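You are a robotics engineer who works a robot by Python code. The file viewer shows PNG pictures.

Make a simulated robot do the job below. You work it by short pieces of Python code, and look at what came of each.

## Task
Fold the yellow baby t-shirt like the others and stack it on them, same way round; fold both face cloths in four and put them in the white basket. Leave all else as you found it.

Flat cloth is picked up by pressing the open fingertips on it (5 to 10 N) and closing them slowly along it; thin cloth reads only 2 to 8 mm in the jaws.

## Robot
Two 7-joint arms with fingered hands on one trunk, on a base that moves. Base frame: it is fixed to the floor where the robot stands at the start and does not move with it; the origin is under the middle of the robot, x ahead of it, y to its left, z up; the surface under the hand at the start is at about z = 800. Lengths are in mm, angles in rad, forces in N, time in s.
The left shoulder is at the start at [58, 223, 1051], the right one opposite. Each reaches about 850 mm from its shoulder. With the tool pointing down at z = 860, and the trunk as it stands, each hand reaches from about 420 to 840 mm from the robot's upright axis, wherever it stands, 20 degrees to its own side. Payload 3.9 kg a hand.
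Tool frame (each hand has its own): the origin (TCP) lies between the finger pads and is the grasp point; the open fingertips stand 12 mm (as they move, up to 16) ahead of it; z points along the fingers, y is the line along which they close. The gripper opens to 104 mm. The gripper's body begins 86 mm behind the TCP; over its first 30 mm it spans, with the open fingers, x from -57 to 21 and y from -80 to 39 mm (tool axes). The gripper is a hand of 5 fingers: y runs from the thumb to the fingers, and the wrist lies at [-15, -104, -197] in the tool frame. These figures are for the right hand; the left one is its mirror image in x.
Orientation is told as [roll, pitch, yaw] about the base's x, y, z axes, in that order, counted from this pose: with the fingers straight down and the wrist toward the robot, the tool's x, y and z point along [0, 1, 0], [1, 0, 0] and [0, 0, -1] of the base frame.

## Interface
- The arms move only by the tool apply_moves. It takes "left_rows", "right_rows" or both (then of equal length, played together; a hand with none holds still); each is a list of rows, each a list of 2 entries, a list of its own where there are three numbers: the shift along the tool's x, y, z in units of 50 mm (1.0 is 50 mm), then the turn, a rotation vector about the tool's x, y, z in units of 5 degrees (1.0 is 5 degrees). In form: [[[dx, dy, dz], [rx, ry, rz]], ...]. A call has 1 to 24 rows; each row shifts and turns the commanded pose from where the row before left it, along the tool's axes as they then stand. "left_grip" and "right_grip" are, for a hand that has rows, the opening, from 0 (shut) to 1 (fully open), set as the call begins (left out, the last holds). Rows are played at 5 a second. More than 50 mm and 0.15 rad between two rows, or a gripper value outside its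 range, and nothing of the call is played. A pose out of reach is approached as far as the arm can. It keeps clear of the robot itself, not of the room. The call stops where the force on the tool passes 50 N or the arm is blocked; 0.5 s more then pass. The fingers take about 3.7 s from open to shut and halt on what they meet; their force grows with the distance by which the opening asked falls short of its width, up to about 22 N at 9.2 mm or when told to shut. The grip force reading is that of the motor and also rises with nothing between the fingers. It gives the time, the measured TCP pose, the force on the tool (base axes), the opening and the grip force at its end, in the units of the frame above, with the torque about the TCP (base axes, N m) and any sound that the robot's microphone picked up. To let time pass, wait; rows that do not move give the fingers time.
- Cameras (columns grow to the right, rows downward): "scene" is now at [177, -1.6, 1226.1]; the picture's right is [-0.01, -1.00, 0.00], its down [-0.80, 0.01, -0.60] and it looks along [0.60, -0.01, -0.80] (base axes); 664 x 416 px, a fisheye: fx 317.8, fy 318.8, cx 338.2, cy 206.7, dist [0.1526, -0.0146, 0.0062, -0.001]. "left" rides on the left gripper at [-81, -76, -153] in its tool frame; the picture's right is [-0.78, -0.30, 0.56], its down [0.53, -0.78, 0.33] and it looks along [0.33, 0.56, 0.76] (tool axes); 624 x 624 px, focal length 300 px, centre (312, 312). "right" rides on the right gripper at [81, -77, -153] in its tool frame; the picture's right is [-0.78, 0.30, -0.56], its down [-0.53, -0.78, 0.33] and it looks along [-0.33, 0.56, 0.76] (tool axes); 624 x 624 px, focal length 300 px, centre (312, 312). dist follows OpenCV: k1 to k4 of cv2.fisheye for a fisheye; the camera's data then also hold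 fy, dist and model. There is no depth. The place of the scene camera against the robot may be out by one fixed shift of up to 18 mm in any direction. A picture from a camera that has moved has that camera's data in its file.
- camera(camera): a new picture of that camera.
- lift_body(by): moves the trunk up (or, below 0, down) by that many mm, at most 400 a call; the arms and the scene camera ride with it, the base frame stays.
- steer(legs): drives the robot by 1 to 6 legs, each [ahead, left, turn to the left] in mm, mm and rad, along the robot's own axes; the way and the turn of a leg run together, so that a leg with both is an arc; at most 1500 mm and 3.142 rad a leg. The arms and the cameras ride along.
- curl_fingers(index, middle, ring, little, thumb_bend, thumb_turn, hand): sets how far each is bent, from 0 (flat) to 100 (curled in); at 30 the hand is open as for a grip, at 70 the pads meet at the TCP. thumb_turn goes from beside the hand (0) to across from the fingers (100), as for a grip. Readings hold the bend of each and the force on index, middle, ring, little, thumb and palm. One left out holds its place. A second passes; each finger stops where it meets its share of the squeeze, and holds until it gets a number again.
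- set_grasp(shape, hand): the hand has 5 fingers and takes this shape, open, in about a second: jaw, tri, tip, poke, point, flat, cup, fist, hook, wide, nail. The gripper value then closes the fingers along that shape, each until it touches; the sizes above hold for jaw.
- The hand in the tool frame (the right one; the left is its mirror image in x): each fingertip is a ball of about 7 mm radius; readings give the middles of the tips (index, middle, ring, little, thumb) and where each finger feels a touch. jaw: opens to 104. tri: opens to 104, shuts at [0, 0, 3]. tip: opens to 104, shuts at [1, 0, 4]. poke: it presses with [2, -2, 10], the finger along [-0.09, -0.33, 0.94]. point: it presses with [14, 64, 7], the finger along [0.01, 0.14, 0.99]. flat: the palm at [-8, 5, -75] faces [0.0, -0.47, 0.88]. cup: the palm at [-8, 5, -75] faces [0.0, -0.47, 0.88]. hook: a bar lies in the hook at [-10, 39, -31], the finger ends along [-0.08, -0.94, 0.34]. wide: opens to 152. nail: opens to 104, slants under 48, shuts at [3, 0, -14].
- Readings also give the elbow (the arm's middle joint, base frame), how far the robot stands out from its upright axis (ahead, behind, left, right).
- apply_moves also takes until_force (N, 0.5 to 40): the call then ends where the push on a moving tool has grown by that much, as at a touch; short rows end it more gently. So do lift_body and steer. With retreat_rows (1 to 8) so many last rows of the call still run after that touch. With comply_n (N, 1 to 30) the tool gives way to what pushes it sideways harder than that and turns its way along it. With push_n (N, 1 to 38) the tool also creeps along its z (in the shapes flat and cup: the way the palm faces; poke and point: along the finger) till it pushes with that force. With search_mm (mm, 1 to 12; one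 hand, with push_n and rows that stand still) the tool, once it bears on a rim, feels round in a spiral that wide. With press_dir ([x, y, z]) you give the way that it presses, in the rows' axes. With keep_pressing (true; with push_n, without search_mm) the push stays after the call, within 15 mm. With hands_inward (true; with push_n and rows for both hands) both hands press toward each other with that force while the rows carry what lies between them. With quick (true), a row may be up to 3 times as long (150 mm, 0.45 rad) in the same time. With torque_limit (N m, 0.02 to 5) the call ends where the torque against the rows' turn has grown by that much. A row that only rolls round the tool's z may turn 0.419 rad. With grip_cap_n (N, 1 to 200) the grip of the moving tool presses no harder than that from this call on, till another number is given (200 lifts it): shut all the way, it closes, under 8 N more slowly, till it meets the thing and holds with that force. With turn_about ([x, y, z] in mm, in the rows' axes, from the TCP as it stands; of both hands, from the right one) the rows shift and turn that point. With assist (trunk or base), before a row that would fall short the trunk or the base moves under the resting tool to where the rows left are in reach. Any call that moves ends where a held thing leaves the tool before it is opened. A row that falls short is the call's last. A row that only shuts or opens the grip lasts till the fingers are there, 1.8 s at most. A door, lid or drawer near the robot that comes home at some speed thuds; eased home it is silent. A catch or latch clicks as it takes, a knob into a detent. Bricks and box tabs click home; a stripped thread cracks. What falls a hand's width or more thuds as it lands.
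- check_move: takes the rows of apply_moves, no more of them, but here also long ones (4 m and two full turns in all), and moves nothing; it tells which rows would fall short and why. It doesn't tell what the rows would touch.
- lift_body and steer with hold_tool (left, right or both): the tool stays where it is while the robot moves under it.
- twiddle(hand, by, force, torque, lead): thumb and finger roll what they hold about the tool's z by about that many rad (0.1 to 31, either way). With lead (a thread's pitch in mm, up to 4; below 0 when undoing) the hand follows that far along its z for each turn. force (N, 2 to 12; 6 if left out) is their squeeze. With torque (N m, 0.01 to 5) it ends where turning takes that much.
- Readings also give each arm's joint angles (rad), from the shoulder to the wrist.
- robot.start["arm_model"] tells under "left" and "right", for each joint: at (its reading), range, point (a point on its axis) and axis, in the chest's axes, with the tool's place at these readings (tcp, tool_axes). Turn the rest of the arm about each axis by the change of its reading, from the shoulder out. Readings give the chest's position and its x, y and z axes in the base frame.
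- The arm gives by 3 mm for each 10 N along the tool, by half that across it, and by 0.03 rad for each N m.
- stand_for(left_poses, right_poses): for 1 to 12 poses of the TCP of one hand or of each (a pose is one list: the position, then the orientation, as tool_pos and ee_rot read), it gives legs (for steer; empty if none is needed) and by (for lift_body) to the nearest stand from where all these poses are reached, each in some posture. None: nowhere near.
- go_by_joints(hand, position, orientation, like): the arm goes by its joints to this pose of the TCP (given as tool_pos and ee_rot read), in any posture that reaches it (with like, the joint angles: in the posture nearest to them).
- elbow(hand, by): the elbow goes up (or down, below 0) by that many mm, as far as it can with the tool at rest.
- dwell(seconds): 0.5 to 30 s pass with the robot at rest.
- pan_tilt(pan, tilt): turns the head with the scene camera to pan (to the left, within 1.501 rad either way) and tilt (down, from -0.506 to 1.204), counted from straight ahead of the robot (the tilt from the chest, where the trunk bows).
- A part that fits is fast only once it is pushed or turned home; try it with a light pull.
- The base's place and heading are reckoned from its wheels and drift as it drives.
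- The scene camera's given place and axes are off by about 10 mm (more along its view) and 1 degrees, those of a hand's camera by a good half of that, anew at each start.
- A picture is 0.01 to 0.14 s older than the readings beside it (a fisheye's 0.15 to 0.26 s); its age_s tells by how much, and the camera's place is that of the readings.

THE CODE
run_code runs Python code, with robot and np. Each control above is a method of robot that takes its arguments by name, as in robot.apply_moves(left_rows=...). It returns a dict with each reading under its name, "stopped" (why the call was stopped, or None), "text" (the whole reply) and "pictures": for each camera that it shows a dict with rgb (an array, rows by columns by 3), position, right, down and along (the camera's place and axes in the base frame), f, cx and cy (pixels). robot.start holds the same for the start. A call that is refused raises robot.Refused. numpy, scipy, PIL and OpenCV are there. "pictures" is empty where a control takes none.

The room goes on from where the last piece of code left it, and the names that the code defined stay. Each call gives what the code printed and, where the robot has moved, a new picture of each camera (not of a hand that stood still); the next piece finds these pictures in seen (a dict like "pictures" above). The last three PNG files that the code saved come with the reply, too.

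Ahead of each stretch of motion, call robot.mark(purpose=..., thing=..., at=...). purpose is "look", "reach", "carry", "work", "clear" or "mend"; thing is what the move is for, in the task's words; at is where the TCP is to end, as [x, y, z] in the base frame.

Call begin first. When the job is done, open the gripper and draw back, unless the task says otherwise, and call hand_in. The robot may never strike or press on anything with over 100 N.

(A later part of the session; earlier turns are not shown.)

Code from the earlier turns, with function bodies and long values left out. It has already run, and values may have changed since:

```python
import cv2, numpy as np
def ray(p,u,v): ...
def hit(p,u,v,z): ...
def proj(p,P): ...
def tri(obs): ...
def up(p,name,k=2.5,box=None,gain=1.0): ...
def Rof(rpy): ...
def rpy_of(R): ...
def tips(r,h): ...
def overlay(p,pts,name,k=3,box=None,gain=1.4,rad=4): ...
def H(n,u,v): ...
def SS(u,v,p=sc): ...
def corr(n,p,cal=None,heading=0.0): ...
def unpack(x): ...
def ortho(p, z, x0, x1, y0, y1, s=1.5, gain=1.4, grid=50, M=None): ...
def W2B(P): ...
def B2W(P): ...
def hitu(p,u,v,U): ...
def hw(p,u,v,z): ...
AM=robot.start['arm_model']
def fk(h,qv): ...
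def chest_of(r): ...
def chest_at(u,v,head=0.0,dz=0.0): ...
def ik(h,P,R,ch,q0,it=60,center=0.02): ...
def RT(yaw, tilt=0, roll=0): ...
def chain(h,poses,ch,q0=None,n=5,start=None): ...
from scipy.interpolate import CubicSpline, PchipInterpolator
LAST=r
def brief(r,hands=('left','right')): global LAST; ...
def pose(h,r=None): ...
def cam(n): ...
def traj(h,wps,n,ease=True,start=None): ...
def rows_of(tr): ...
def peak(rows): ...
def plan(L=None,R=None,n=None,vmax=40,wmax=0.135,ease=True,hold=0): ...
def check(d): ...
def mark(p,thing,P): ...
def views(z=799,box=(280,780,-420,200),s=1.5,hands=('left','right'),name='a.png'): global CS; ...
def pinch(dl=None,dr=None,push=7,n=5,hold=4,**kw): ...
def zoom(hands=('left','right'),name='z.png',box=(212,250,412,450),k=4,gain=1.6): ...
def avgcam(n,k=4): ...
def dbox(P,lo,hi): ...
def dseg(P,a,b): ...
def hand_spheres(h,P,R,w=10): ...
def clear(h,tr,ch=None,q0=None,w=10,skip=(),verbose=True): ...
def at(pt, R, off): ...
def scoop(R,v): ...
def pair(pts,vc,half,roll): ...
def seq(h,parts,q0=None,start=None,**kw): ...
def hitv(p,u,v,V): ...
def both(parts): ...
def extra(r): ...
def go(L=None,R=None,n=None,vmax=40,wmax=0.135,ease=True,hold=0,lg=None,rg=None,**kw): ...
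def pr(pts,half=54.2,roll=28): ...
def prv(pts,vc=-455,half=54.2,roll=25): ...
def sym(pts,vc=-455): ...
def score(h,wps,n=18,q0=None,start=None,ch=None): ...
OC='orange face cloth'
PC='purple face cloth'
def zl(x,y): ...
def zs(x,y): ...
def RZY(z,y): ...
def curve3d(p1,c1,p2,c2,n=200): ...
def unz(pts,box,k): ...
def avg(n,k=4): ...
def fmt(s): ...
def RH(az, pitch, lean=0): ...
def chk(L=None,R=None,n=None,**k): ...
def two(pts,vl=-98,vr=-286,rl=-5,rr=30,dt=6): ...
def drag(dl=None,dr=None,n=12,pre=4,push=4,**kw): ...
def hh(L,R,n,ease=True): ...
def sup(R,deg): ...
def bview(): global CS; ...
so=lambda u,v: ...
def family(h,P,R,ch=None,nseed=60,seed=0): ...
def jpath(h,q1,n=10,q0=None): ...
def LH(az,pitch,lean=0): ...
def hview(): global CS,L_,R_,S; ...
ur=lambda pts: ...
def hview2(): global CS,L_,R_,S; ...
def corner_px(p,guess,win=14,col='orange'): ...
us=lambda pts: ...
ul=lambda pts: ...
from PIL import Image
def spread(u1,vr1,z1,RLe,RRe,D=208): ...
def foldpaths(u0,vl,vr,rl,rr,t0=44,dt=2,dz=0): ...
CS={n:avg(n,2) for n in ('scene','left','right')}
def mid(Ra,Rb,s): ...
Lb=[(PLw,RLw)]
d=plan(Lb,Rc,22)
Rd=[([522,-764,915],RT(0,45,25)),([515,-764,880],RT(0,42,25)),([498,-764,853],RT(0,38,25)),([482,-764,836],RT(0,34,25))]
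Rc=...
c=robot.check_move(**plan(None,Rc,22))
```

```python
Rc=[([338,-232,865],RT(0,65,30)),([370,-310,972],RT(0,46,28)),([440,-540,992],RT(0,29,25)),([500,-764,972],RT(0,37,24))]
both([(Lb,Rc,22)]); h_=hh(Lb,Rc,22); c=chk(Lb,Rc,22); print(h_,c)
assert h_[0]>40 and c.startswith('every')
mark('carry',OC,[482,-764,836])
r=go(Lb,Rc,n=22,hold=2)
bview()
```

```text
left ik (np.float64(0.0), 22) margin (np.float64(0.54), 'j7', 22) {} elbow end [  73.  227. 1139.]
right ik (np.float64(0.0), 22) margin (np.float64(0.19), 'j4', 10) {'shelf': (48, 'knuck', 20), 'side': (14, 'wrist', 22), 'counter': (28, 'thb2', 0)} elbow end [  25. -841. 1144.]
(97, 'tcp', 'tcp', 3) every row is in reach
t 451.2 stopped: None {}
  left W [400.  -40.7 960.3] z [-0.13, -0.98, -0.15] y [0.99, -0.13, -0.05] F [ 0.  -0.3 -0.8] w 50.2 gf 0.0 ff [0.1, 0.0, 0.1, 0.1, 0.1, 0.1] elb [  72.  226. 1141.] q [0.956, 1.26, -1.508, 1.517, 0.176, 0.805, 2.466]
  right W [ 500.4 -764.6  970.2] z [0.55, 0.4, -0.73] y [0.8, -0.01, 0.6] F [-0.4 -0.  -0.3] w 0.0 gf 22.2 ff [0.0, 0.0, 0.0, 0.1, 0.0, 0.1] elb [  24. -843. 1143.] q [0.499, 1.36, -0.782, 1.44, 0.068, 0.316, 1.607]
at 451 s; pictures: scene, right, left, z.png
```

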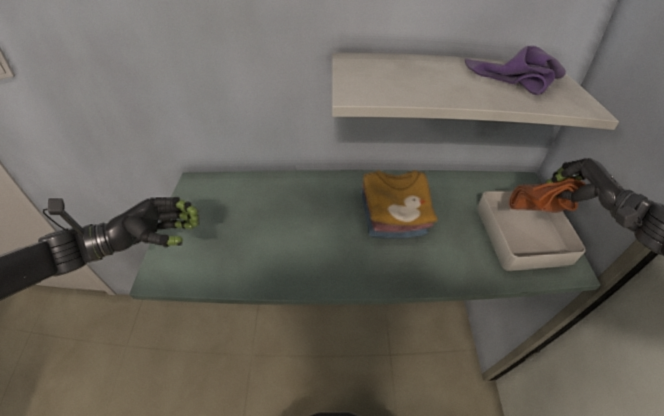

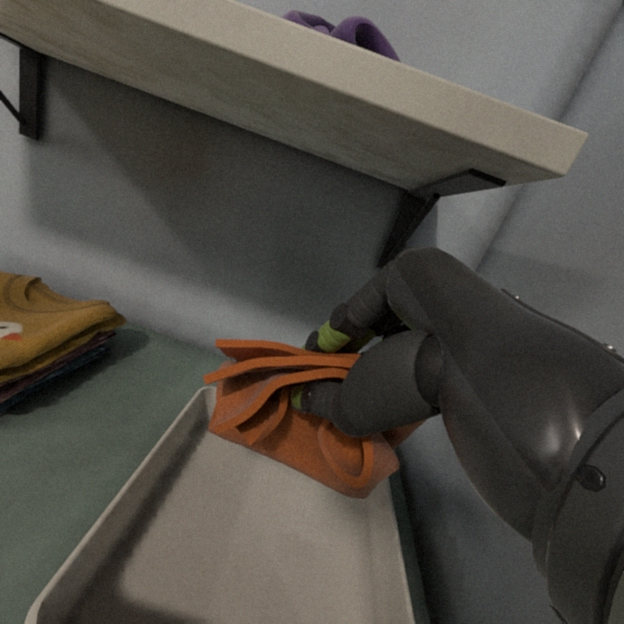

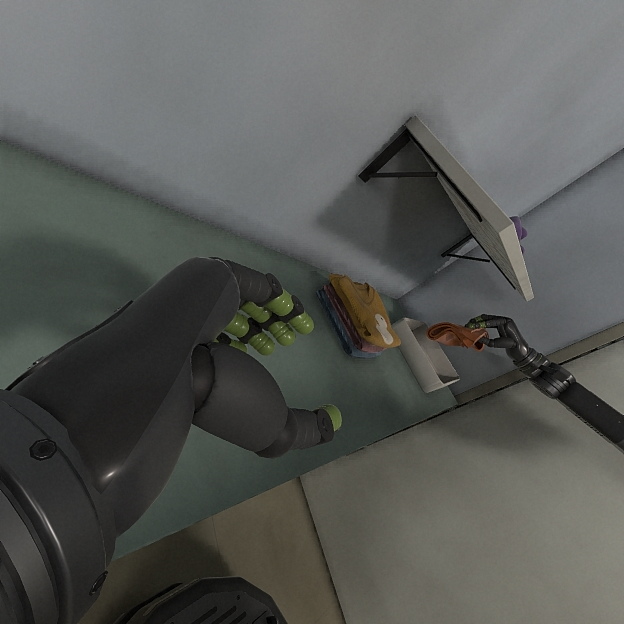

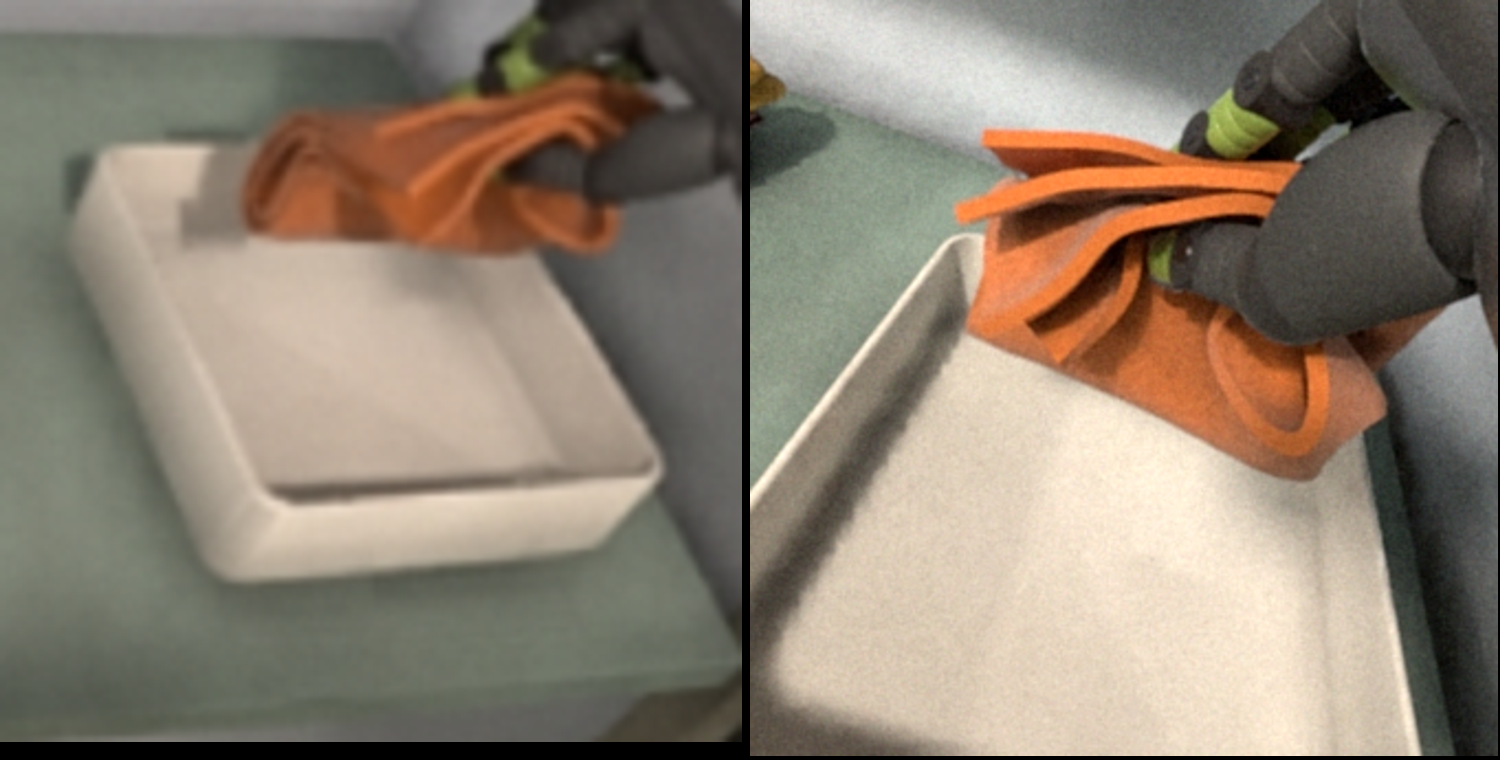

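```python
S,R_=CS['scene'],CS['right']; L_=avg('left',2)
def us(x,y): return (465+x/5.5-.5,165+y/5.5-.5)
def ur(x,y): return (110+(x-750)/2.2-.5,280+y/2.2-.5)
for a,b in [((255,230),(968,330)),((505,255),(1310,478)),((378,132),(985,138)),((420,245),(1060,360))]:
    X,e=tri([(S,*us(*a)),(R_,*ur(*b))]); print(B2W(X),np.round(e,1))
for a in [(105,150),(275,505),(660,470)]: print('rim',hw(S,*us(*a),855))
print(hw(R_,*ur(955,238),855),hw(R_,*ur(1365,440),855),hw(R_,*ur(1415,740),855),hw(R_,*ur(752,500),855))
overlay(L_,[W2B(p) for p in ([500,-764,970],[500,-764,870],[540,-764,870],[597,-675,855],[400,-675,855])],'z.png',k=8,box=(385,290,535,410),gain=1.7)
```

```text
[ 517.5 -709.2  880.2] [2.1 2.1]
[ 517.2 -840.5  867.9] [0.6 0.6]
[ 484.1 -707.8  972.3] [0.4 0.4]
[ 472.6 -745.2  923.8] [0.8 0.8]
rim [ 593.4 -675.4  855. ]
rim [ 400.7 -683.   855. ]
rim [ 408.4 -870.8  855. ]
[ 586.  -674.7  855. ] [ 557.6 -872.3  855. ] [ 459.3 -874.6  855. ] [ 457.4 -678.2  855. ]
at 452 s; pictures: z.png
```

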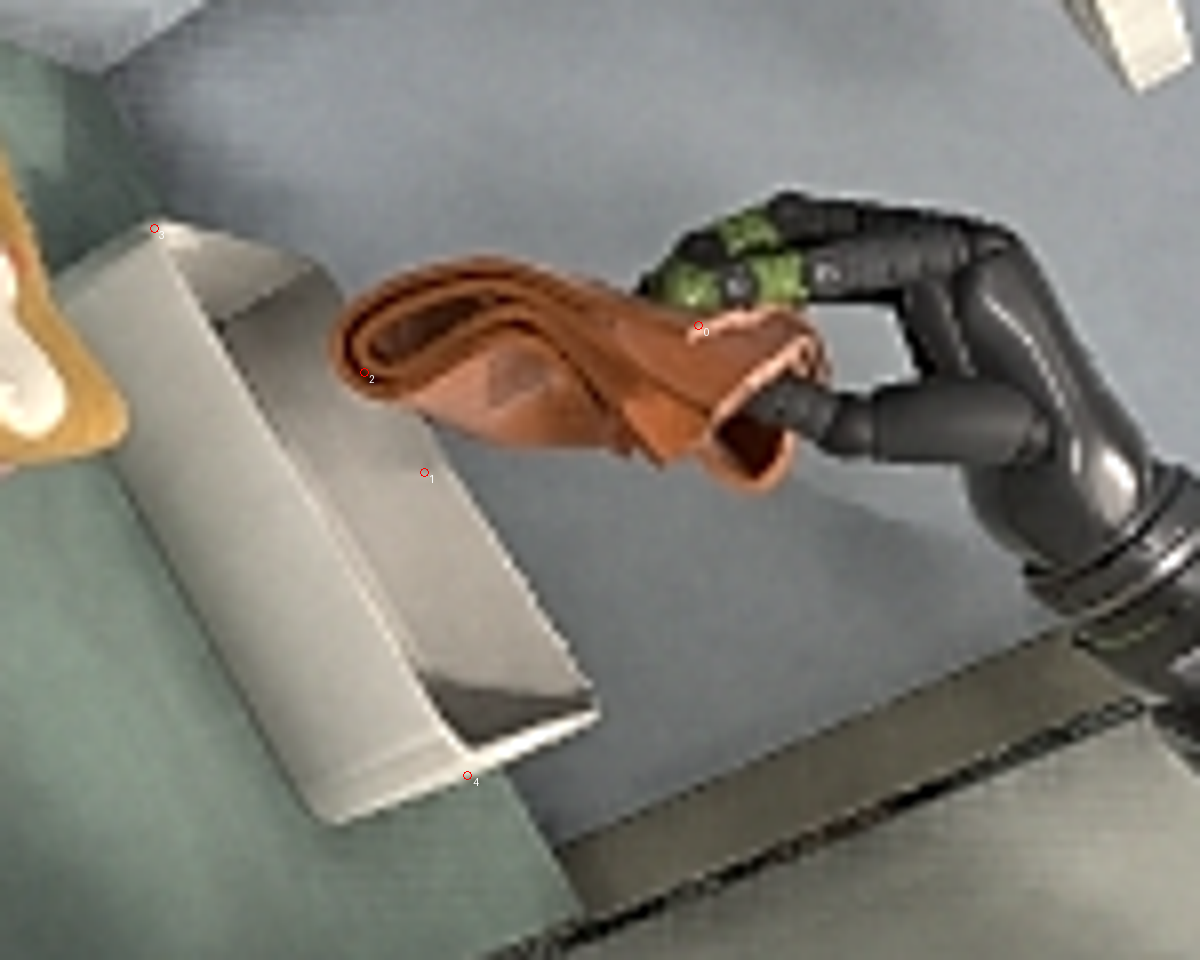

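```python
Rd=[([532,-764,935],RT(0,39,24)),([537,-764,908],RT(0,40,24)),([515,-764,884],RT(0,40,24)),([483,-764,866],RT(0,38,24)),([479,-764,856],RT(0,37,24)),([486,-764,843],RT(0,35,24))]
seq('right',[(Rd,14)]); c=chk(None,Rd,14); print(c)
assert c.startswith('every')
r=go(None,Rd,n=14,hold=1)
bview()
```

```text
right ik (np.float64(0.0), 14) margin (np.float64(1.08), 'j4', 0) {'shelf': (50, 'knuck', 0), 'side': (14, 'wrist', 4), 'counter': (38, 'thb2', 14), 'basket': (2, 'thb', 14)} elbow end [  35. -814. 1065.]
    q [0.33, 1.11, -0.69, 1.18, 0.07, 0.46, 1.39]
every row is in reach
t 455.6 stopped: None {}
  right W [ 485.6 -764.1  842.5] z [0.52, 0.41, -0.75] y [0.82, 0.01, 0.58] F [-0.8  0.2 -0.1] w 0.0 gf 21.8 ff [0.0, 0.0, 0.0, 0.0, 0.0, 0.0] elb [  35. -812. 1062.] q [0.307, 1.103, -0.648, 1.176, 0.016, 0.466, 1.421]
at 456 s; pictures: scene, right, z.png
```

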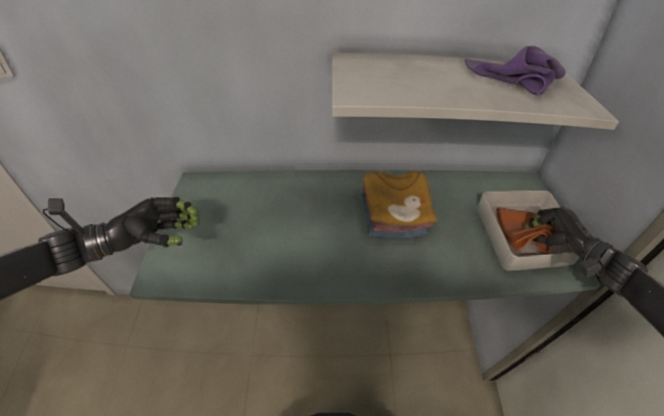

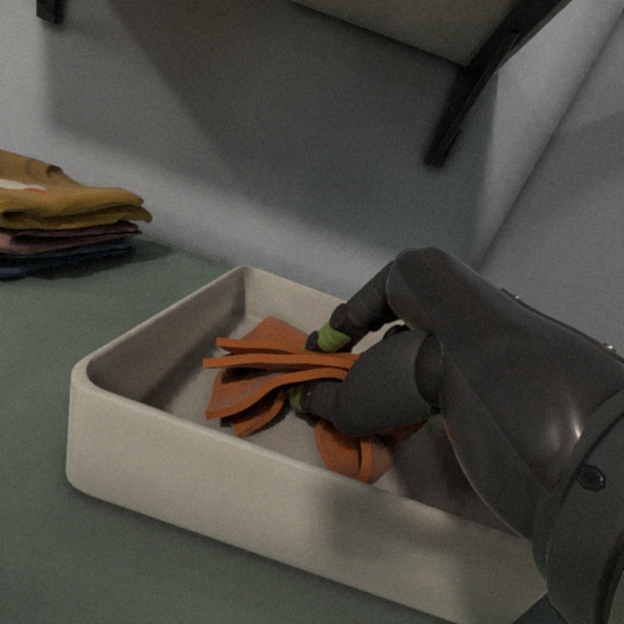

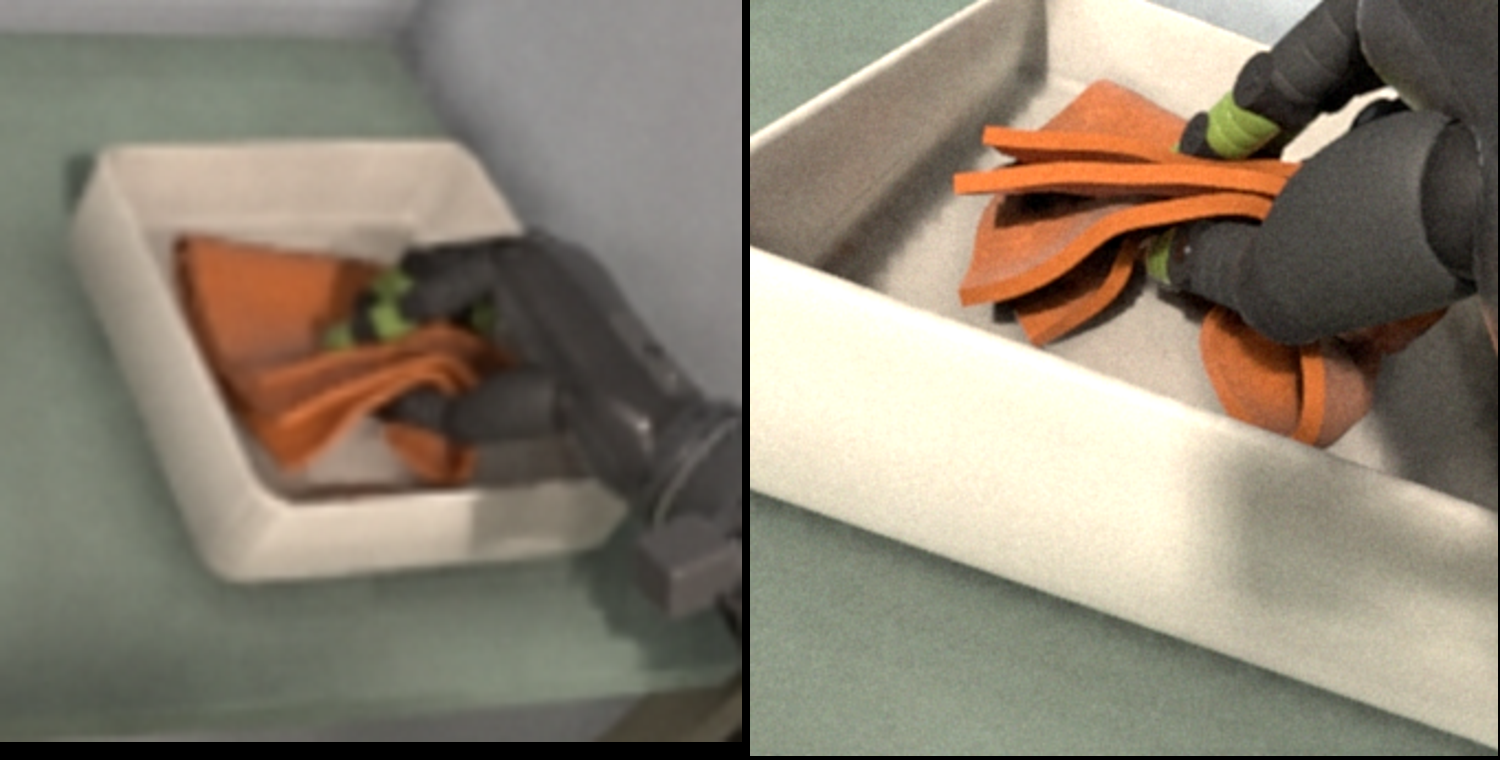

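```python
Rr=[([486,-764,845],RT(0,35,24),3),([478,-765,853],RT(0,35,24),6),([458,-766,876],RT(0,35,24),10),([440,-764,915],RT(0,35,23),13)]
seq('right',[(Rr,13)],w=30)
mark('clear',OC,Rr[-1][0])
r=go(None,Rr,n=13,ease=False,hold=1,rg=32)
bview()
```

```text
right ik (np.float64(0.0), 13) margin (np.float64(0.98), 'j4', 13) {'side': (12, 'wrist', 8), 'counter': (33, 'thb2', 0), 'basket': (-1, 'thb', 0)} elbow end [ -19. -844. 1130.]
    q [-0.12, 1.35, -0.3, 1.53, 0.28, 0.33, 1.3]
t 458.9 stopped: None {}
  right W [ 440.2 -764.1  915.7] z [0.53, 0.39, -0.75] y [0.82, -0.01, 0.57] F [-0.6  0.1 -0.2] w 33.3 gf 0.1 ff [0.0, 0.0, 0.0, 0.0, 0.0, 0.1] elb [ -19. -845. 1132.] q [-0.136, 1.353, -0.281, 1.543, 0.297, 0.325, 1.292]
at 459 s; pictures: scene, right, z.png
```

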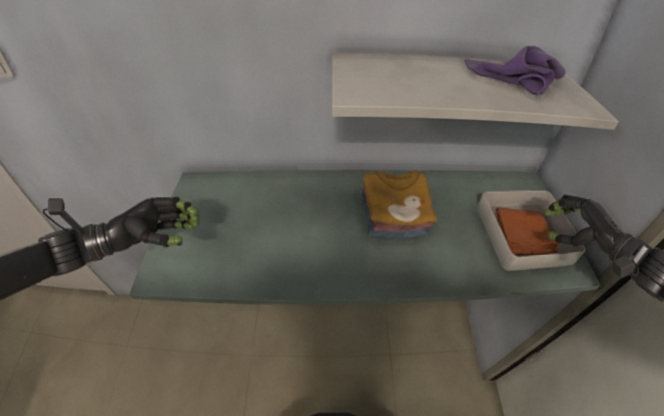

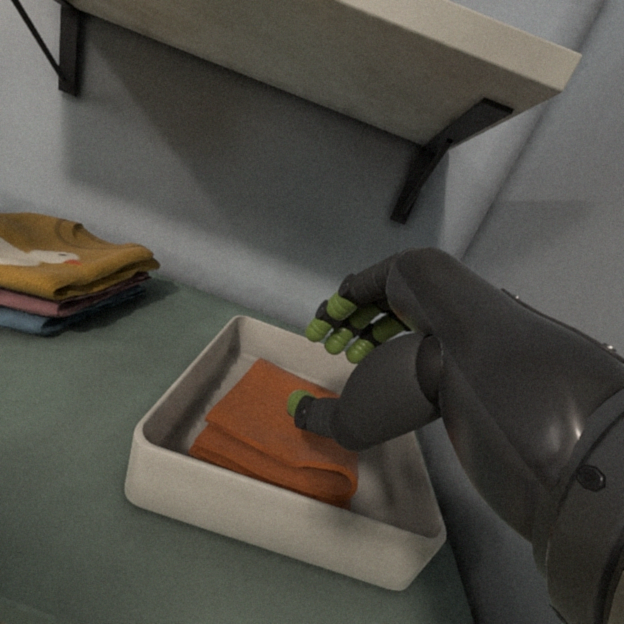

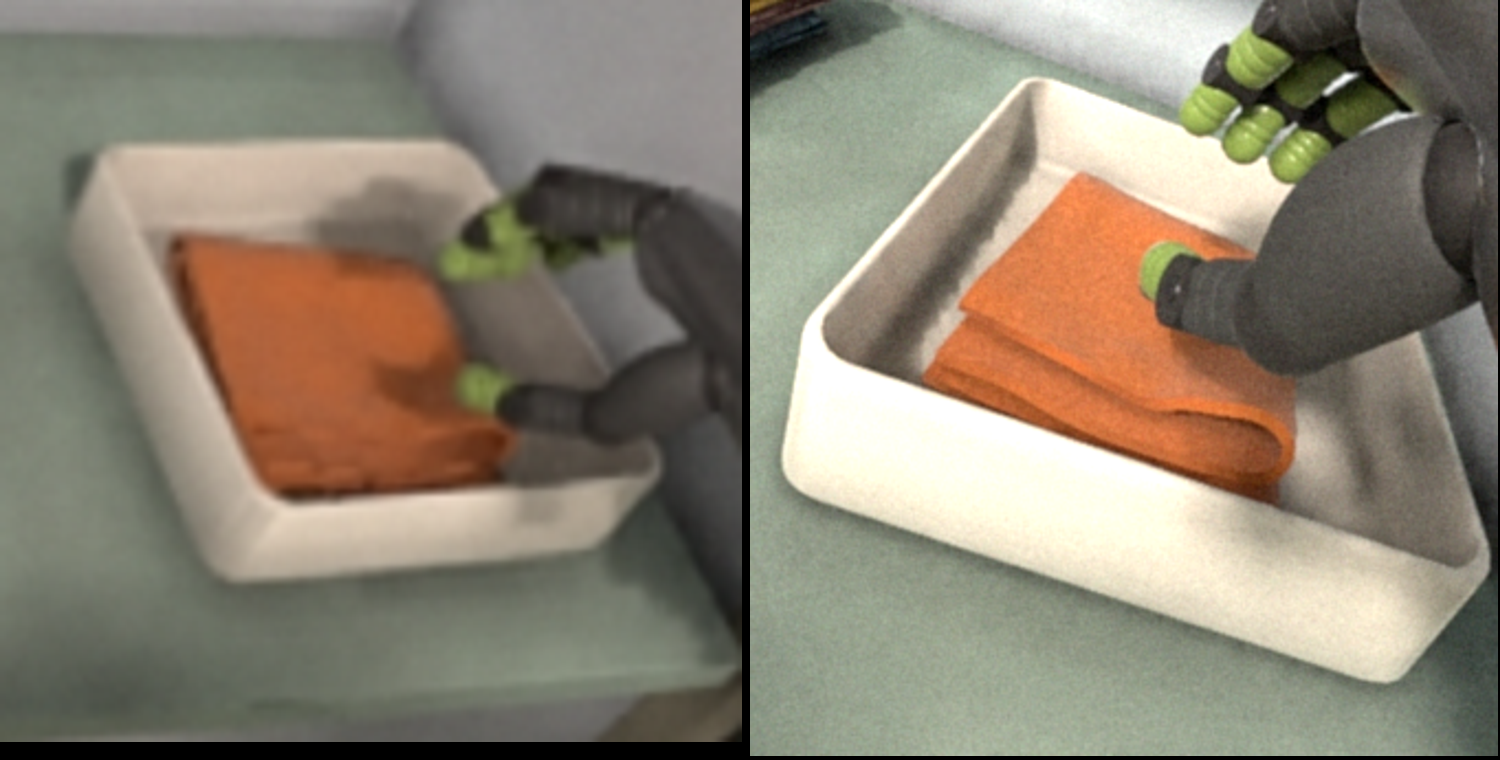

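```python
S=avg('scene',8)
overlay(S,[],'z.png',k=11,box=(455,30,585,110),gain=1.9)
ortho(S,1131,490,760,-850,-540,s=3.5,gain=1.9,M=W2B).save('a.png')
print(B2W(S['position']))
```

```text
[  53.4 -304.5 1380.1]
at 459 s; pictures: z.png, a.png
```

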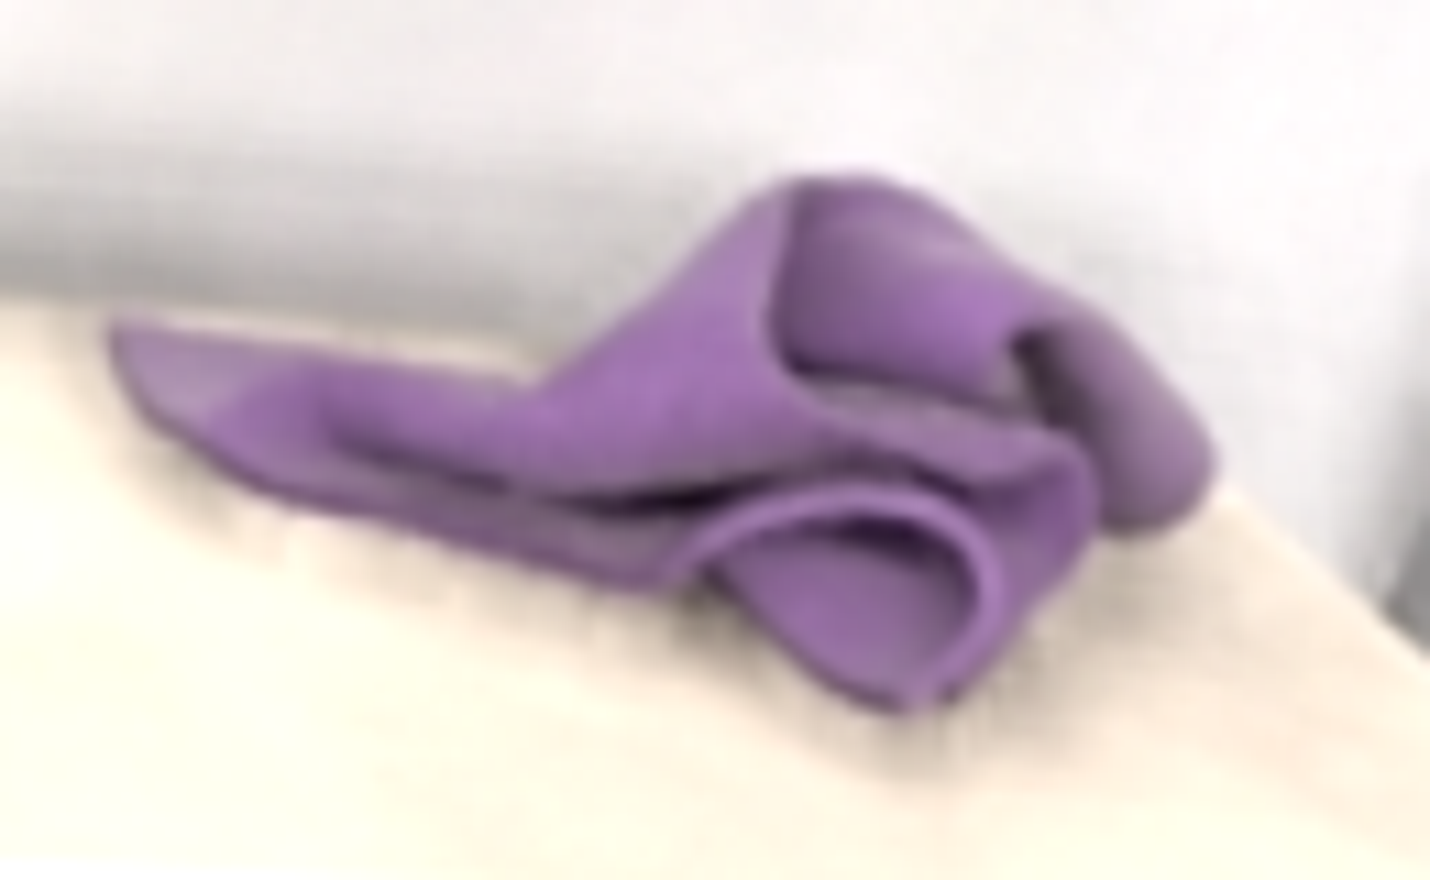

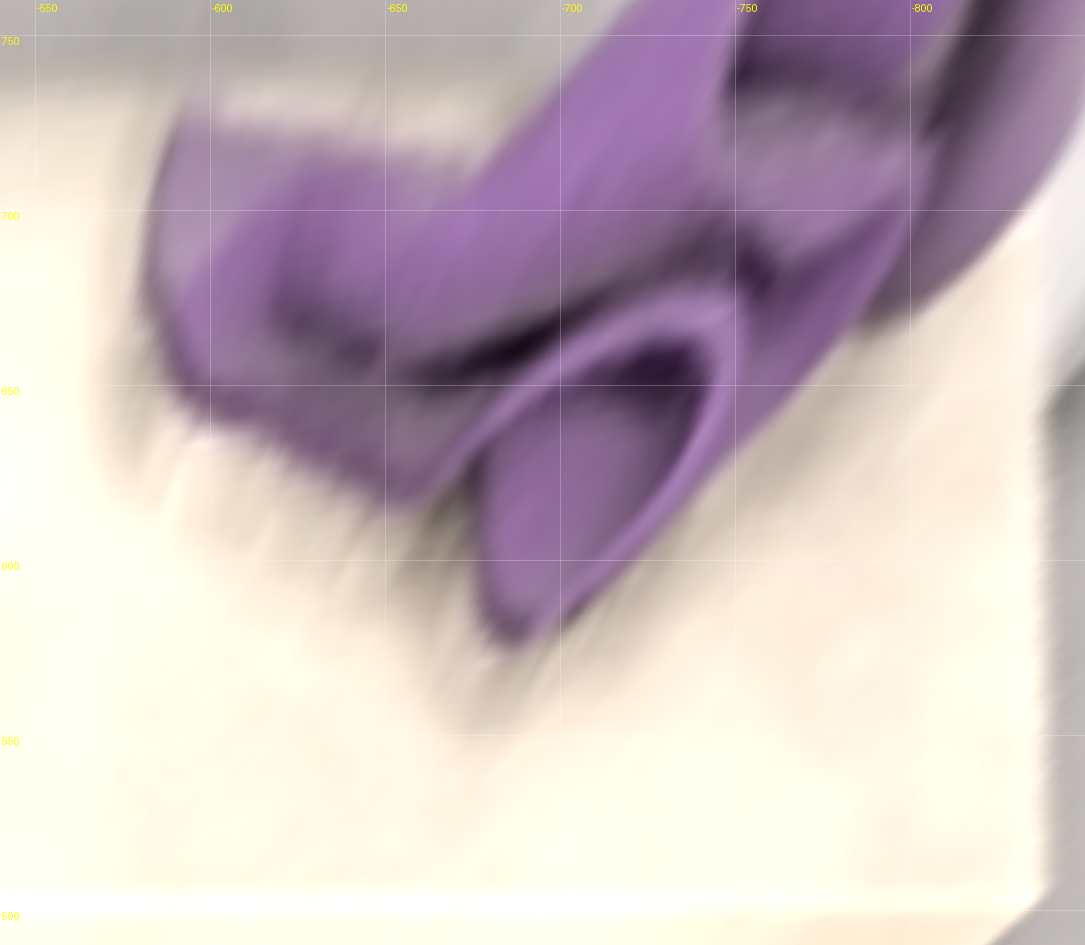

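```python
for yw,t in ((0,20),(-15,20),(-30,15),(10,20)):
    Rv=[([430,-745,1010],RT(yw*.3,30,16)),([435,-715,1130],RT(yw*.7,24,6)),([490,-685,1205],RT(yw,t,0))]
    s=score('right',Rv,16); print(yw,fmt(s))
    print('    ',fmt(score('right',[([595,-688,1145],RT(yw,6,0))],8,q0=s[4],start=(np.array(Rv[-1][0],float),Rv[-1][1]))))
    seq('right',[(Rv,16)],w=40)
```

```text
0 ([14.7, 1.38, 0.0, 8.7], [1.04, 0.37, 0.26, 1.82, -2.77, 1.92, 2.99])
     ([1.4, 0.1, 0.0, 0.1], [1.21, 0.4, -0.01, 1.2, -2.77, 1.67, 3.0])
right ik (np.float64(8.7), 6) margin (np.float64(0.0), 'j7', 6) {'shelf': (46, 'pip', 8), 'side': (17, 'elbow', 4), 'basket': (48, 'thb2', 0)} elbow end [ 241. -648. 1068.]
    q [1.04, 0.37, 0.26, 1.82, -2.77, 1.92, 2.99]
-15 ([7.9, 0.58, 0.05, 0.2], [-0.74, 1.97, 1.04, 1.88, 1.09, -1.12, 1.05])
     ([2.2, 0.1, 0.19, 0.0], [-0.96, 2.35, 0.94, 1.26, 1.52, -0.93, 0.76])
right ik (np.float64(0.2), 5) margin (np.float64(0.05), 'j1', 5) {'shelf': (48, 'pip', 8), 'side': (16, 'elbow', 10), 'basket': (48, 'thb2', 0)} elbow end [  77. -822. 1306.]
    q [-0.74, 1.97, 1.04, 1.88, 1.09, -1.12, 1.05]
-30 ([7.3, 0.32, 0.16, 0.0], [-0.75, 2.11, 1.03, 1.81, 1.13, -1.34, 1.27])
     ([1.9, 0.09, 0.16, 0.0], [-0.98, 2.41, 0.95, 1.25, 1.38, -1.09, 1.08])
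right ik (np.float64(0.0), 16) margin (np.float64(0.16), 'j1', 5) {'shelf': (49, 'pip', 8), 'side': (16, 'elbow', 9), 'basket': (48, 'thb2', 0)} elbow end [ 106. -798. 1335.]
    q [-0.75, 2.11, 1.03, 1.81, 1.13, -1.34, 1.27]
10 ([14.5, 1.5, 0.0, 14.8], [1.05, 0.4, 0.3, 1.75, -2.6, 1.92, 2.88])
     ([1.5, 0.1, 0.08, 0.0], [1.24, 0.42, 0.01, 1.13, -2.66, 1.67, 2.83])
right ik (np.float64(14.8), 9) margin (np.float64(0.0), 'j7', 7) {'shelf': (43, 'pip', 8), 'side': (17, 'elbow', 9), 'basket': (48, 'thb2', 0)} elbow end [ 239. -660. 1074.]
    q [1.05, 0.4, 0.3, 1.75, -2.6, 1.92, 2.89]
at 459 s; pictures: none, as the robot has not moved
```

```python
def fam(h,P,R,nseed=80,sign=None):
    ch=chest_of(LAST); rng=np.random.default_rng(1); lo,hi=np.array(AM[h]['range']).T; out=[]
    for k in range(nseed):
        q0=lo+(hi-lo)*rng.uniform(.1,.9,7); q0[3]=1.4
        q,err,ea,pts=ik(h,W2B(P),R,ch,q0,it=80)
        if err<1 and ea<.02 and (sign is None or np.sign(q[5])==sign): out.append((pts[3].round(),q))
    out.sort(key=lambda x:x[0][2]); res=[]
    for e,q in out:
        if all(np.abs(q-r[1]).max()>.25 for r in res): res.append((e,q))
    return res
F=fam('right',np.array([490,-685,1205.]),RT(0,20,0),sign=-1)
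for e,q in F: print(e.tolist(),q.round(2).tolist())
```

```text
[239.0, -653.0, 1068.0] [1.03, 0.38, 0.25, 1.82, 0.39, -1.92, -0.14]
[203.0, -717.0, 1077.0] [0.99, 0.62, 0.06, 1.82, 0.64, -1.79, 0.1]
[265.0, -592.0, 1078.0] [1.11, 0.18, 0.41, 1.82, 0.13, -1.98, -0.38]
[153.0, -784.0, 1120.0] [1.03, 0.92, -0.23, 1.82, 0.9, -1.56, 0.33]
[119.0, -816.0, 1164.0] [1.17, 1.12, -0.53, 1.82, 1.04, -1.38, 0.46]
[101.0, -827.0, 1194.0] [1.36, 1.21, -0.8, 1.82, 1.11, -1.26, 0.52]
[86.0, -833.0, 1224.0] [1.64, 1.27, -1.16, 1.82, 1.18, -1.15, 0.58]
[284.0, -427.0, 1230.0] [1.62, -0.36, 1.15, 1.82, -0.71, -1.73, -1.18]
[74.0, -835.0, 1250.0] [1.96, 1.29, -1.55, 1.82, 1.23, -1.06, 0.61]
[61.0, -833.0, 1285.0] [-0.78, 1.88, 1.1, 1.82, 1.3, -0.94, 0.66]
[51.0, -826.0, 1316.0] [-0.52, 1.94, 0.76, 1.82, 1.36, -0.83, 0.7]
[43.0, -812.0, 1353.0] [-0.34, 2.05, 0.49, 1.82, 1.43, -0.69, 0.73]
[42.0, -726.0, 1460.0] [-0.18, 2.49, -0.03, 1.82, 1.85, -0.21, 0.65]
[46.0, -706.0, 1474.0] [-0.19, 2.57, -0.09, 1.82, 2.12, -0.13, 0.45]
[125.0, -524.0, 1500.0] [2.72, -0.04, 2.52, 1.82, -1.47, -0.63, -1.76]
at 459 s; pictures: none, as the robot has not moved
```

```python
q1=np.array([1.0,0.75,-0.07,1.82,0.77,-1.69,0.21])
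jpath('right',q1)
def jtraj(h,qs,n,ease=True):
    q0=np.array(LAST[h+'_joint angles']); Q=np.array([q0]+list(qs)); cp,cR=chest_of(LAST)
    t=np.r_[0,np.cumsum(np.linalg.norm(np.diff(Q,axis=0),axis=1))]; t/=t[-1]
    f=PchipInterpolator(t,Q); out=[]
    p0,R0_,_,_=fk(h,q0); Pm,Rm=pose(h); dP=Pm-B2W(cR@p0+cp)
    for s in np.arange(1,n+1)/n:
        p,Rr,_,_=fk(h,f(s)); out.append((B2W(cR@p+cp)+dP*(1-s),cR@Rr,s))
    return out
qm=np.array([0.2,1.0,0.0,2.1,0.4,-0.7,0.9])
Rv=jtraj('right',[qm,q1],10)
for P,R,s in Rv: print(P.round(),np.round(B2W(R[:,2]*100)/100,2))
print(fmt(score('right',Rv,18))); seq('right',[(Rv,18)],w=40); print(chk(None,Rv,18))
```

```text
[ 439. -764.  918.] [0.53, 0.39, -0.75] (18, 'side', 'wrist')
   [ 478. -778.  947.] [0.62, 0.27, -0.74] (35, 'side', 'wrist')
   [ 507. -788.  977.] [0.66, 0.17, -0.73] (46, 'shelf', 'knuck')
   [ 529. -794. 1006.] [0.67, 0.09, -0.73] (10, 'shelf', 'knuck')
   [ 543. -793. 1034.] [0.66, 0.03, -0.75] (-15, 'shelf', 'knuck')
   [ 550. -785. 1062.] [0.62, 0.0, -0.78] (-12, 'shelf', 'pip')
   [ 551. -771. 1090.] [0.58, -0.01, -0.82] (-14, 'shelf', 'tcp')
   [ 546. -751. 1118.] [0.52, 0.0, -0.85] (-30, 'shelf', 'tcp')
   [ 535. -727. 1147.] [0.46, 0.01, -0.89] (-14, 'shelf', 'tcp')
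   [ 516. -702. 1176.] [0.4, 0.02, -0.92] (15, 'shelf', 'tcp')
   [ 491. -677. 1206.] [0.34, 0.01, -0.94] (46, 'shelf', 'tcp')
[ 467. -708.  961.] [ 0.6  0.4 -0.7]
[ 482. -671. 1016.] [ 0.7  0.3 -0.7]
[ 488. -653. 1065.] [ 0.7  0.3 -0.6]
[ 490. -652. 1098.] [ 0.7  0.2 -0.6]
[ 494. -664. 1109.] [ 0.7  0.1 -0.7]
[ 497. -674. 1119.] [ 0.7  0.1 -0.7]
[ 499. -679. 1136.] [ 0.6  0.  -0.8]
[ 498. -680. 1156.] [ 0.5  0.  -0.8]
[ 496. -678. 1179.] [ 0.5  0.  -0.9]
[ 491. -677. 1206.] [ 0.3  0.  -0.9]
([6.6, 0.15, 0.42, 0.0], [1.15, 1.08, -0.49, 1.82, 1.03, -1.4, 0.44])
right ik (np.float64(0.0), 18) margin (np.float64(0.42), 'j4', 9) {'shelf': (10, 'pip', 6), 'side': (17, 'wrist', 0), 'basket': (48, 'thb2', 0)} elbow end [ 127. -810. 1158.]
    q [1.15, 1.08, -0.49, 1.82, 1.03, -1.4, 0.44]
every row is in reach
at 459 s; pictures: scene
```

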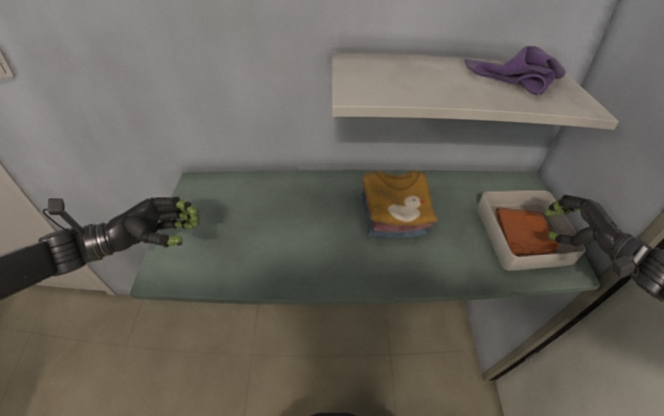

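```python
for dv in (0,25):
    Rv=[([442,-705+dv*.5,962],RT(0,41,22)),([446,-655+dv,1040],RT(0,46,17)),([450,-655+dv,1115],RT(0,44,7)),([468,-672+dv*.5,1172],RT(0,32,1)),([495,-685,1205],RT(0,20,0))]
    print(fmt(score('right',Rv,16))); seq('right',[(Rv,16)],w=40); print(chk(None,Rv,16))
```

```text
([8.2, 0.41, 0.11, 0.1], [-0.2, 2.41, 0.05, 1.8, 1.74, -0.29, 0.71])
right ik (np.float64(0.1), 15) margin (np.float64(0.11), 'j2', 15) {'shelf': (48, 'pip', 8), 'side': (17, 'wrist', 0), 'basket': (48, 'thb2', 0)} elbow end [  43. -743. 1445.]
    q [-0.2, 2.41, 0.05, 1.8, 1.74, -0.29, 0.71]
every row is in reach
([8.1, 0.3, 0.26, 0.0], [1.16, 1.08, -0.49, 1.8, 1.02, -1.4, 0.44])
right ik (np.float64(0.0), 16) margin (np.float64(0.26), 'j4', 10) {'shelf': (48, 'pip', 9), 'side': (17, 'wrist', 0), 'basket': (48, 'thb2', 0)} elbow end [ 127. -810. 1158.]
    q [1.16, 1.08, -0.49, 1.8, 1.02, -1.4, 0.44]
every row is in reach
at 459 s; pictures: scene
```

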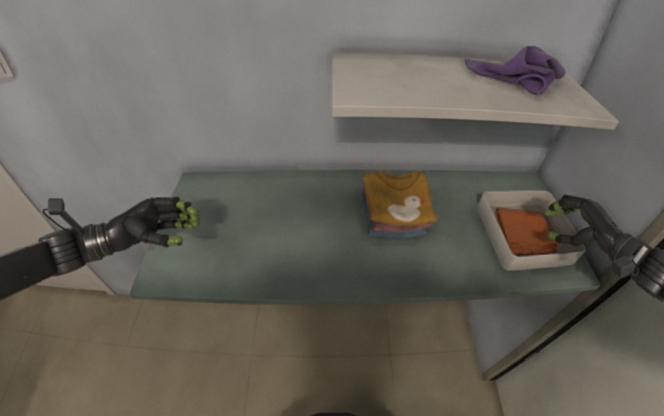

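```python
dv=40
Rv=[([443,-700+dv*.4,962],RT(0,42,22)),([448,-655+dv,1040],RT(0,47,16)),([452,-655+dv,1115],RT(0,44,6)),([470,-672+dv*.5,1172],RT(0,32,1)),([500,-685,1205],RT(0,20,0))]
s=score('right',Rv,16); print(fmt(s)); seq('right',[(Rv,16)],w=40); c=chk(None,Rv,16); print(c)
assert s[4][0]>0.5 and c.startswith('every')
print(PC)
mark('reach',PC,[590,-688,1145])
r=go(None,Rv,n=16,hold=1,rg=40)
R_=avg('right',4); overlay(R_,[],'z.png',k=4,box=(150,170,480,430),gain=1.7)
```

```text
([8.0, 0.25, 0.24, 0.0], [1.16, 1.06, -0.49, 1.78, 1.0, -1.4, 0.43])
right ik (np.float64(0.0), 16) margin (np.float64(0.24), 'j4', 10) {'shelf': (46, 'pip', 9), 'side': (17, 'wrist', 0), 'basket': (48, 'thb2', 0)} elbow end [ 132. -807. 1156.]
    q [1.16, 1.06, -0.49, 1.78, 1.0, -1.4, 0.43]
every row is in reach
purple face cloth
t 462.7 stopped: None {}
  right W [ 500.1 -682.7 1204.2] z [0.34, -0.01, -0.94] y [0.94, 0.0, 0.34] F [-0.6  0.1  0. ] w 39.7 gf 0.1 ff [0.0, 0.0, 0.0, 0.0, 0.0, 0.1] elb [ 136. -806. 1154.] q [1.155, 1.052, -0.476, 1.794, 0.997, -1.421, 0.424]
at 463 s; pictures: scene, right, z.png
```

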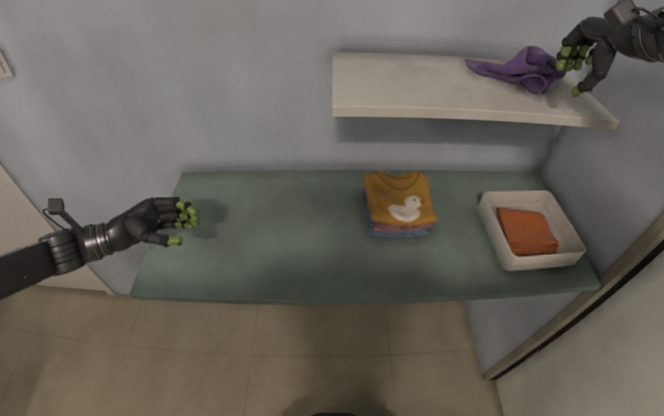

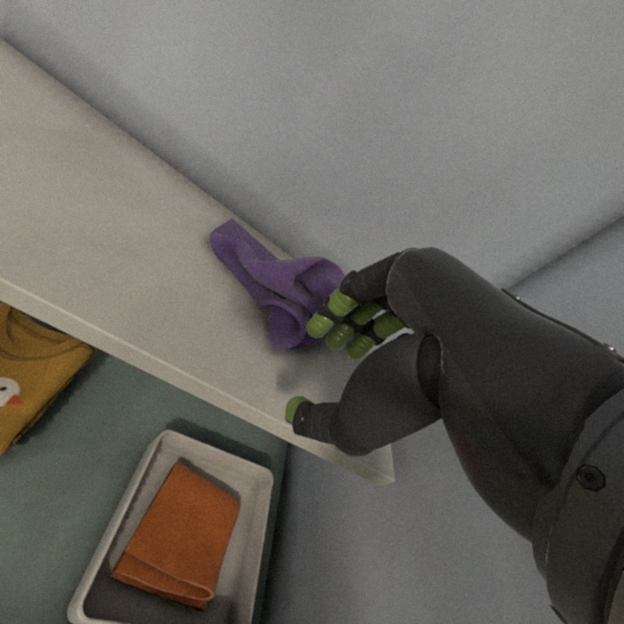

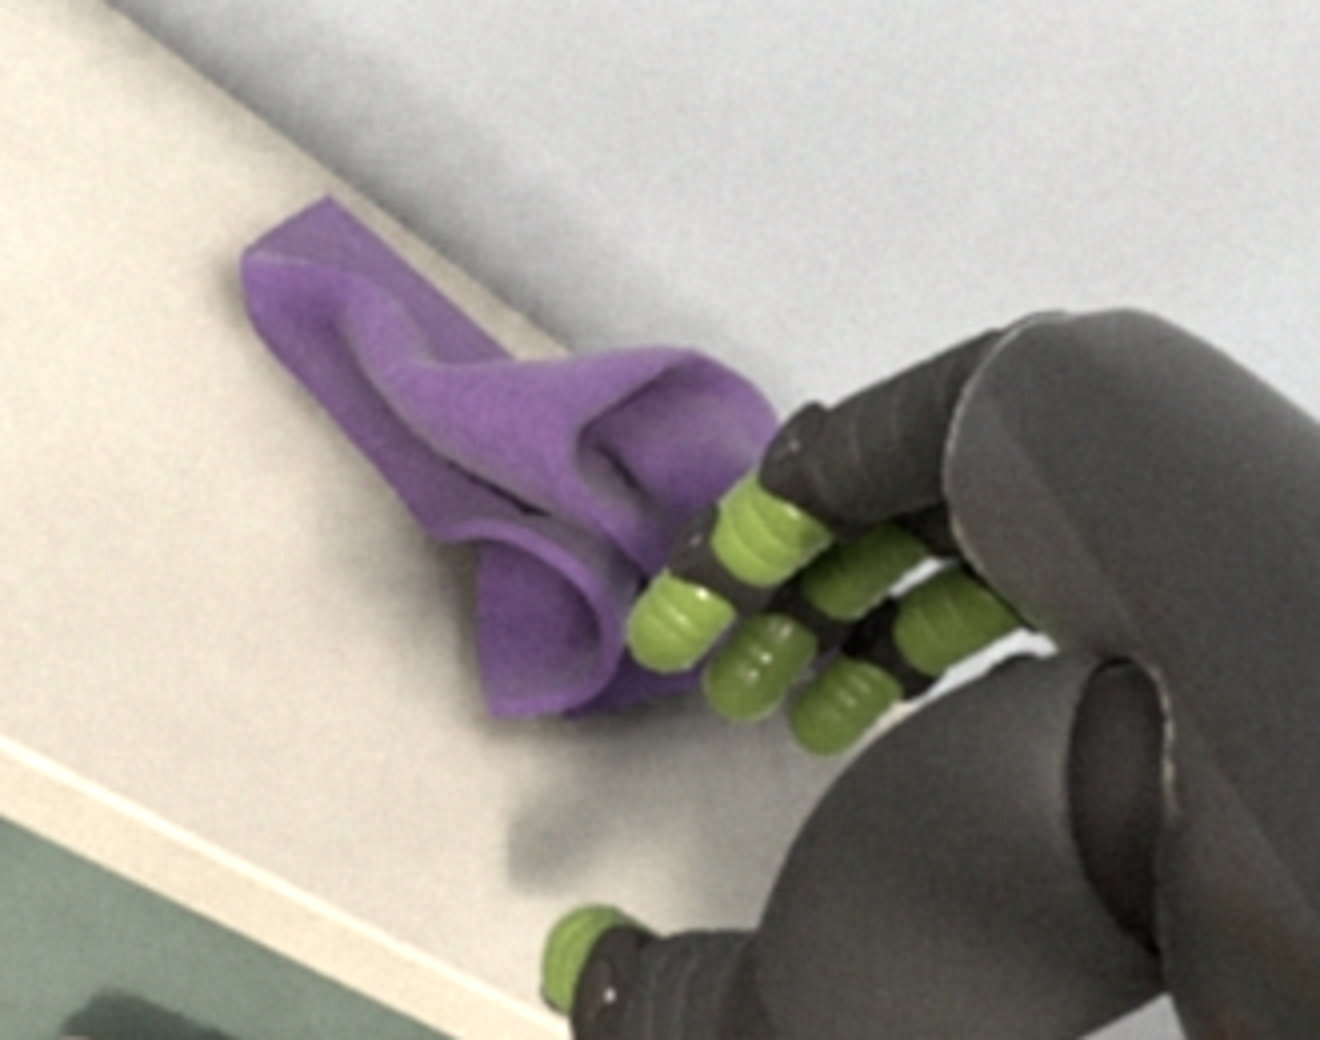

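```python
S=avg('scene',8); R_=avg('right',8)
def us(x,y): return (455+x/11-.5,30+y/11-.5)
def ur(x,y): return (150+x/4-.5,170+y/4-.5)
for nm,a,b in [('front corner',(905,712),(493,716)),('far corner',(110,320),(328,198)),('arch foot',(665,585),(435,535)),('under',(715,562),(478,545)),('peak',(800,178),(690,350))]:
    X,e=tri([(S,*us(*a)),(R_,*ur(*b))]); print(nm,B2W(X),np.round(e,1))
cs=[us(*p) for p in [(665,580),(720,535),(790,503),(870,492),(945,510),(990,565),(992,630),(955,685),(905,712)]]
cr=[ur(*p) for p in [(435,535),(475,525),(520,535),(570,570),(605,615),(610,665),(580,700),(535,712),(493,716)]]
try:
    for x in curve3d(S,cs,R_,cr): print(x)
except Exception as e: print(e)
W=Image.new('RGB',(1500,800)); W.paste(overlay(S,[],None,k=11,box=(505,35,573,108),gain=1.9),(0,0)); W.paste(overlay(R_,[],None,k=8,box=(240,265,334,365),gain=2.0),(750,0)); W.save('z.png')
ortho(R_,1133,520,760,-800,-540,s=4,gain=1.9,M=W2B).save('a.png')
```

```text
front corner [ 566.7 -683.5 1134.6] [1.3 1.3]
far corner [ 721.3 -588.1 1131.5] [1.4 1.4]
arch foot [ 608.9 -655.9 1134.9] [0.8 0.8]
under [ 610.7 -665.6 1138.9] [1.3 1.3]
peak [ 654.9 -683.6 1195.3] [0.8 0.8]
[515.  82.] [(0.09, [626.0, -666.0, 1129.0], np.float64(0.0)), (0.13, [634.0, -671.0, 1125.0], np.float64(0.0))]
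[520.  78.] [(0.1, [606.0, -661.0, 1147.0], np.float64(0.6))]
[526.  75.] [(0.09, [578.0, -653.0, 1166.0], np.float64(0.0)), (0.13, [585.0, -658.0, 1163.0], np.float64(0.0))]
[534.  74.] [(0.0, [545.0, -643.0, 1184.0], np.float64(1.7)), (0.3, [585.0, -672.0, 1166.0], np.float64(0.1))]
[540.  76.] [(0.46, [582.0, -685.0, 1166.0], np.float64(0.1))]
[544.  81.] [(0.6, [581.0, -697.0, 1158.0], np.float64(0.1))]
[545.  87.] [(0.72, [579.0, -701.0, 1147.0], np.float64(0.0)), (0.99, [536.0, -670.0, 1165.0], np.float64(1.2))]
[541.  92.] [(0.76, [593.0, -709.0, 1129.0], np.float64(0.0)), (0.99, [551.0, -678.0, 1148.0], np.float64(0.1))]
[537.  94.] [(0.72, [622.0, -722.0, 1109.0], np.float64(0.0)), (0.99, [567.0, -683.0, 1135.0], np.float64(1.3))]
'NoneType' object is not iterable
at 463 s; pictures: z.png, a.png
```

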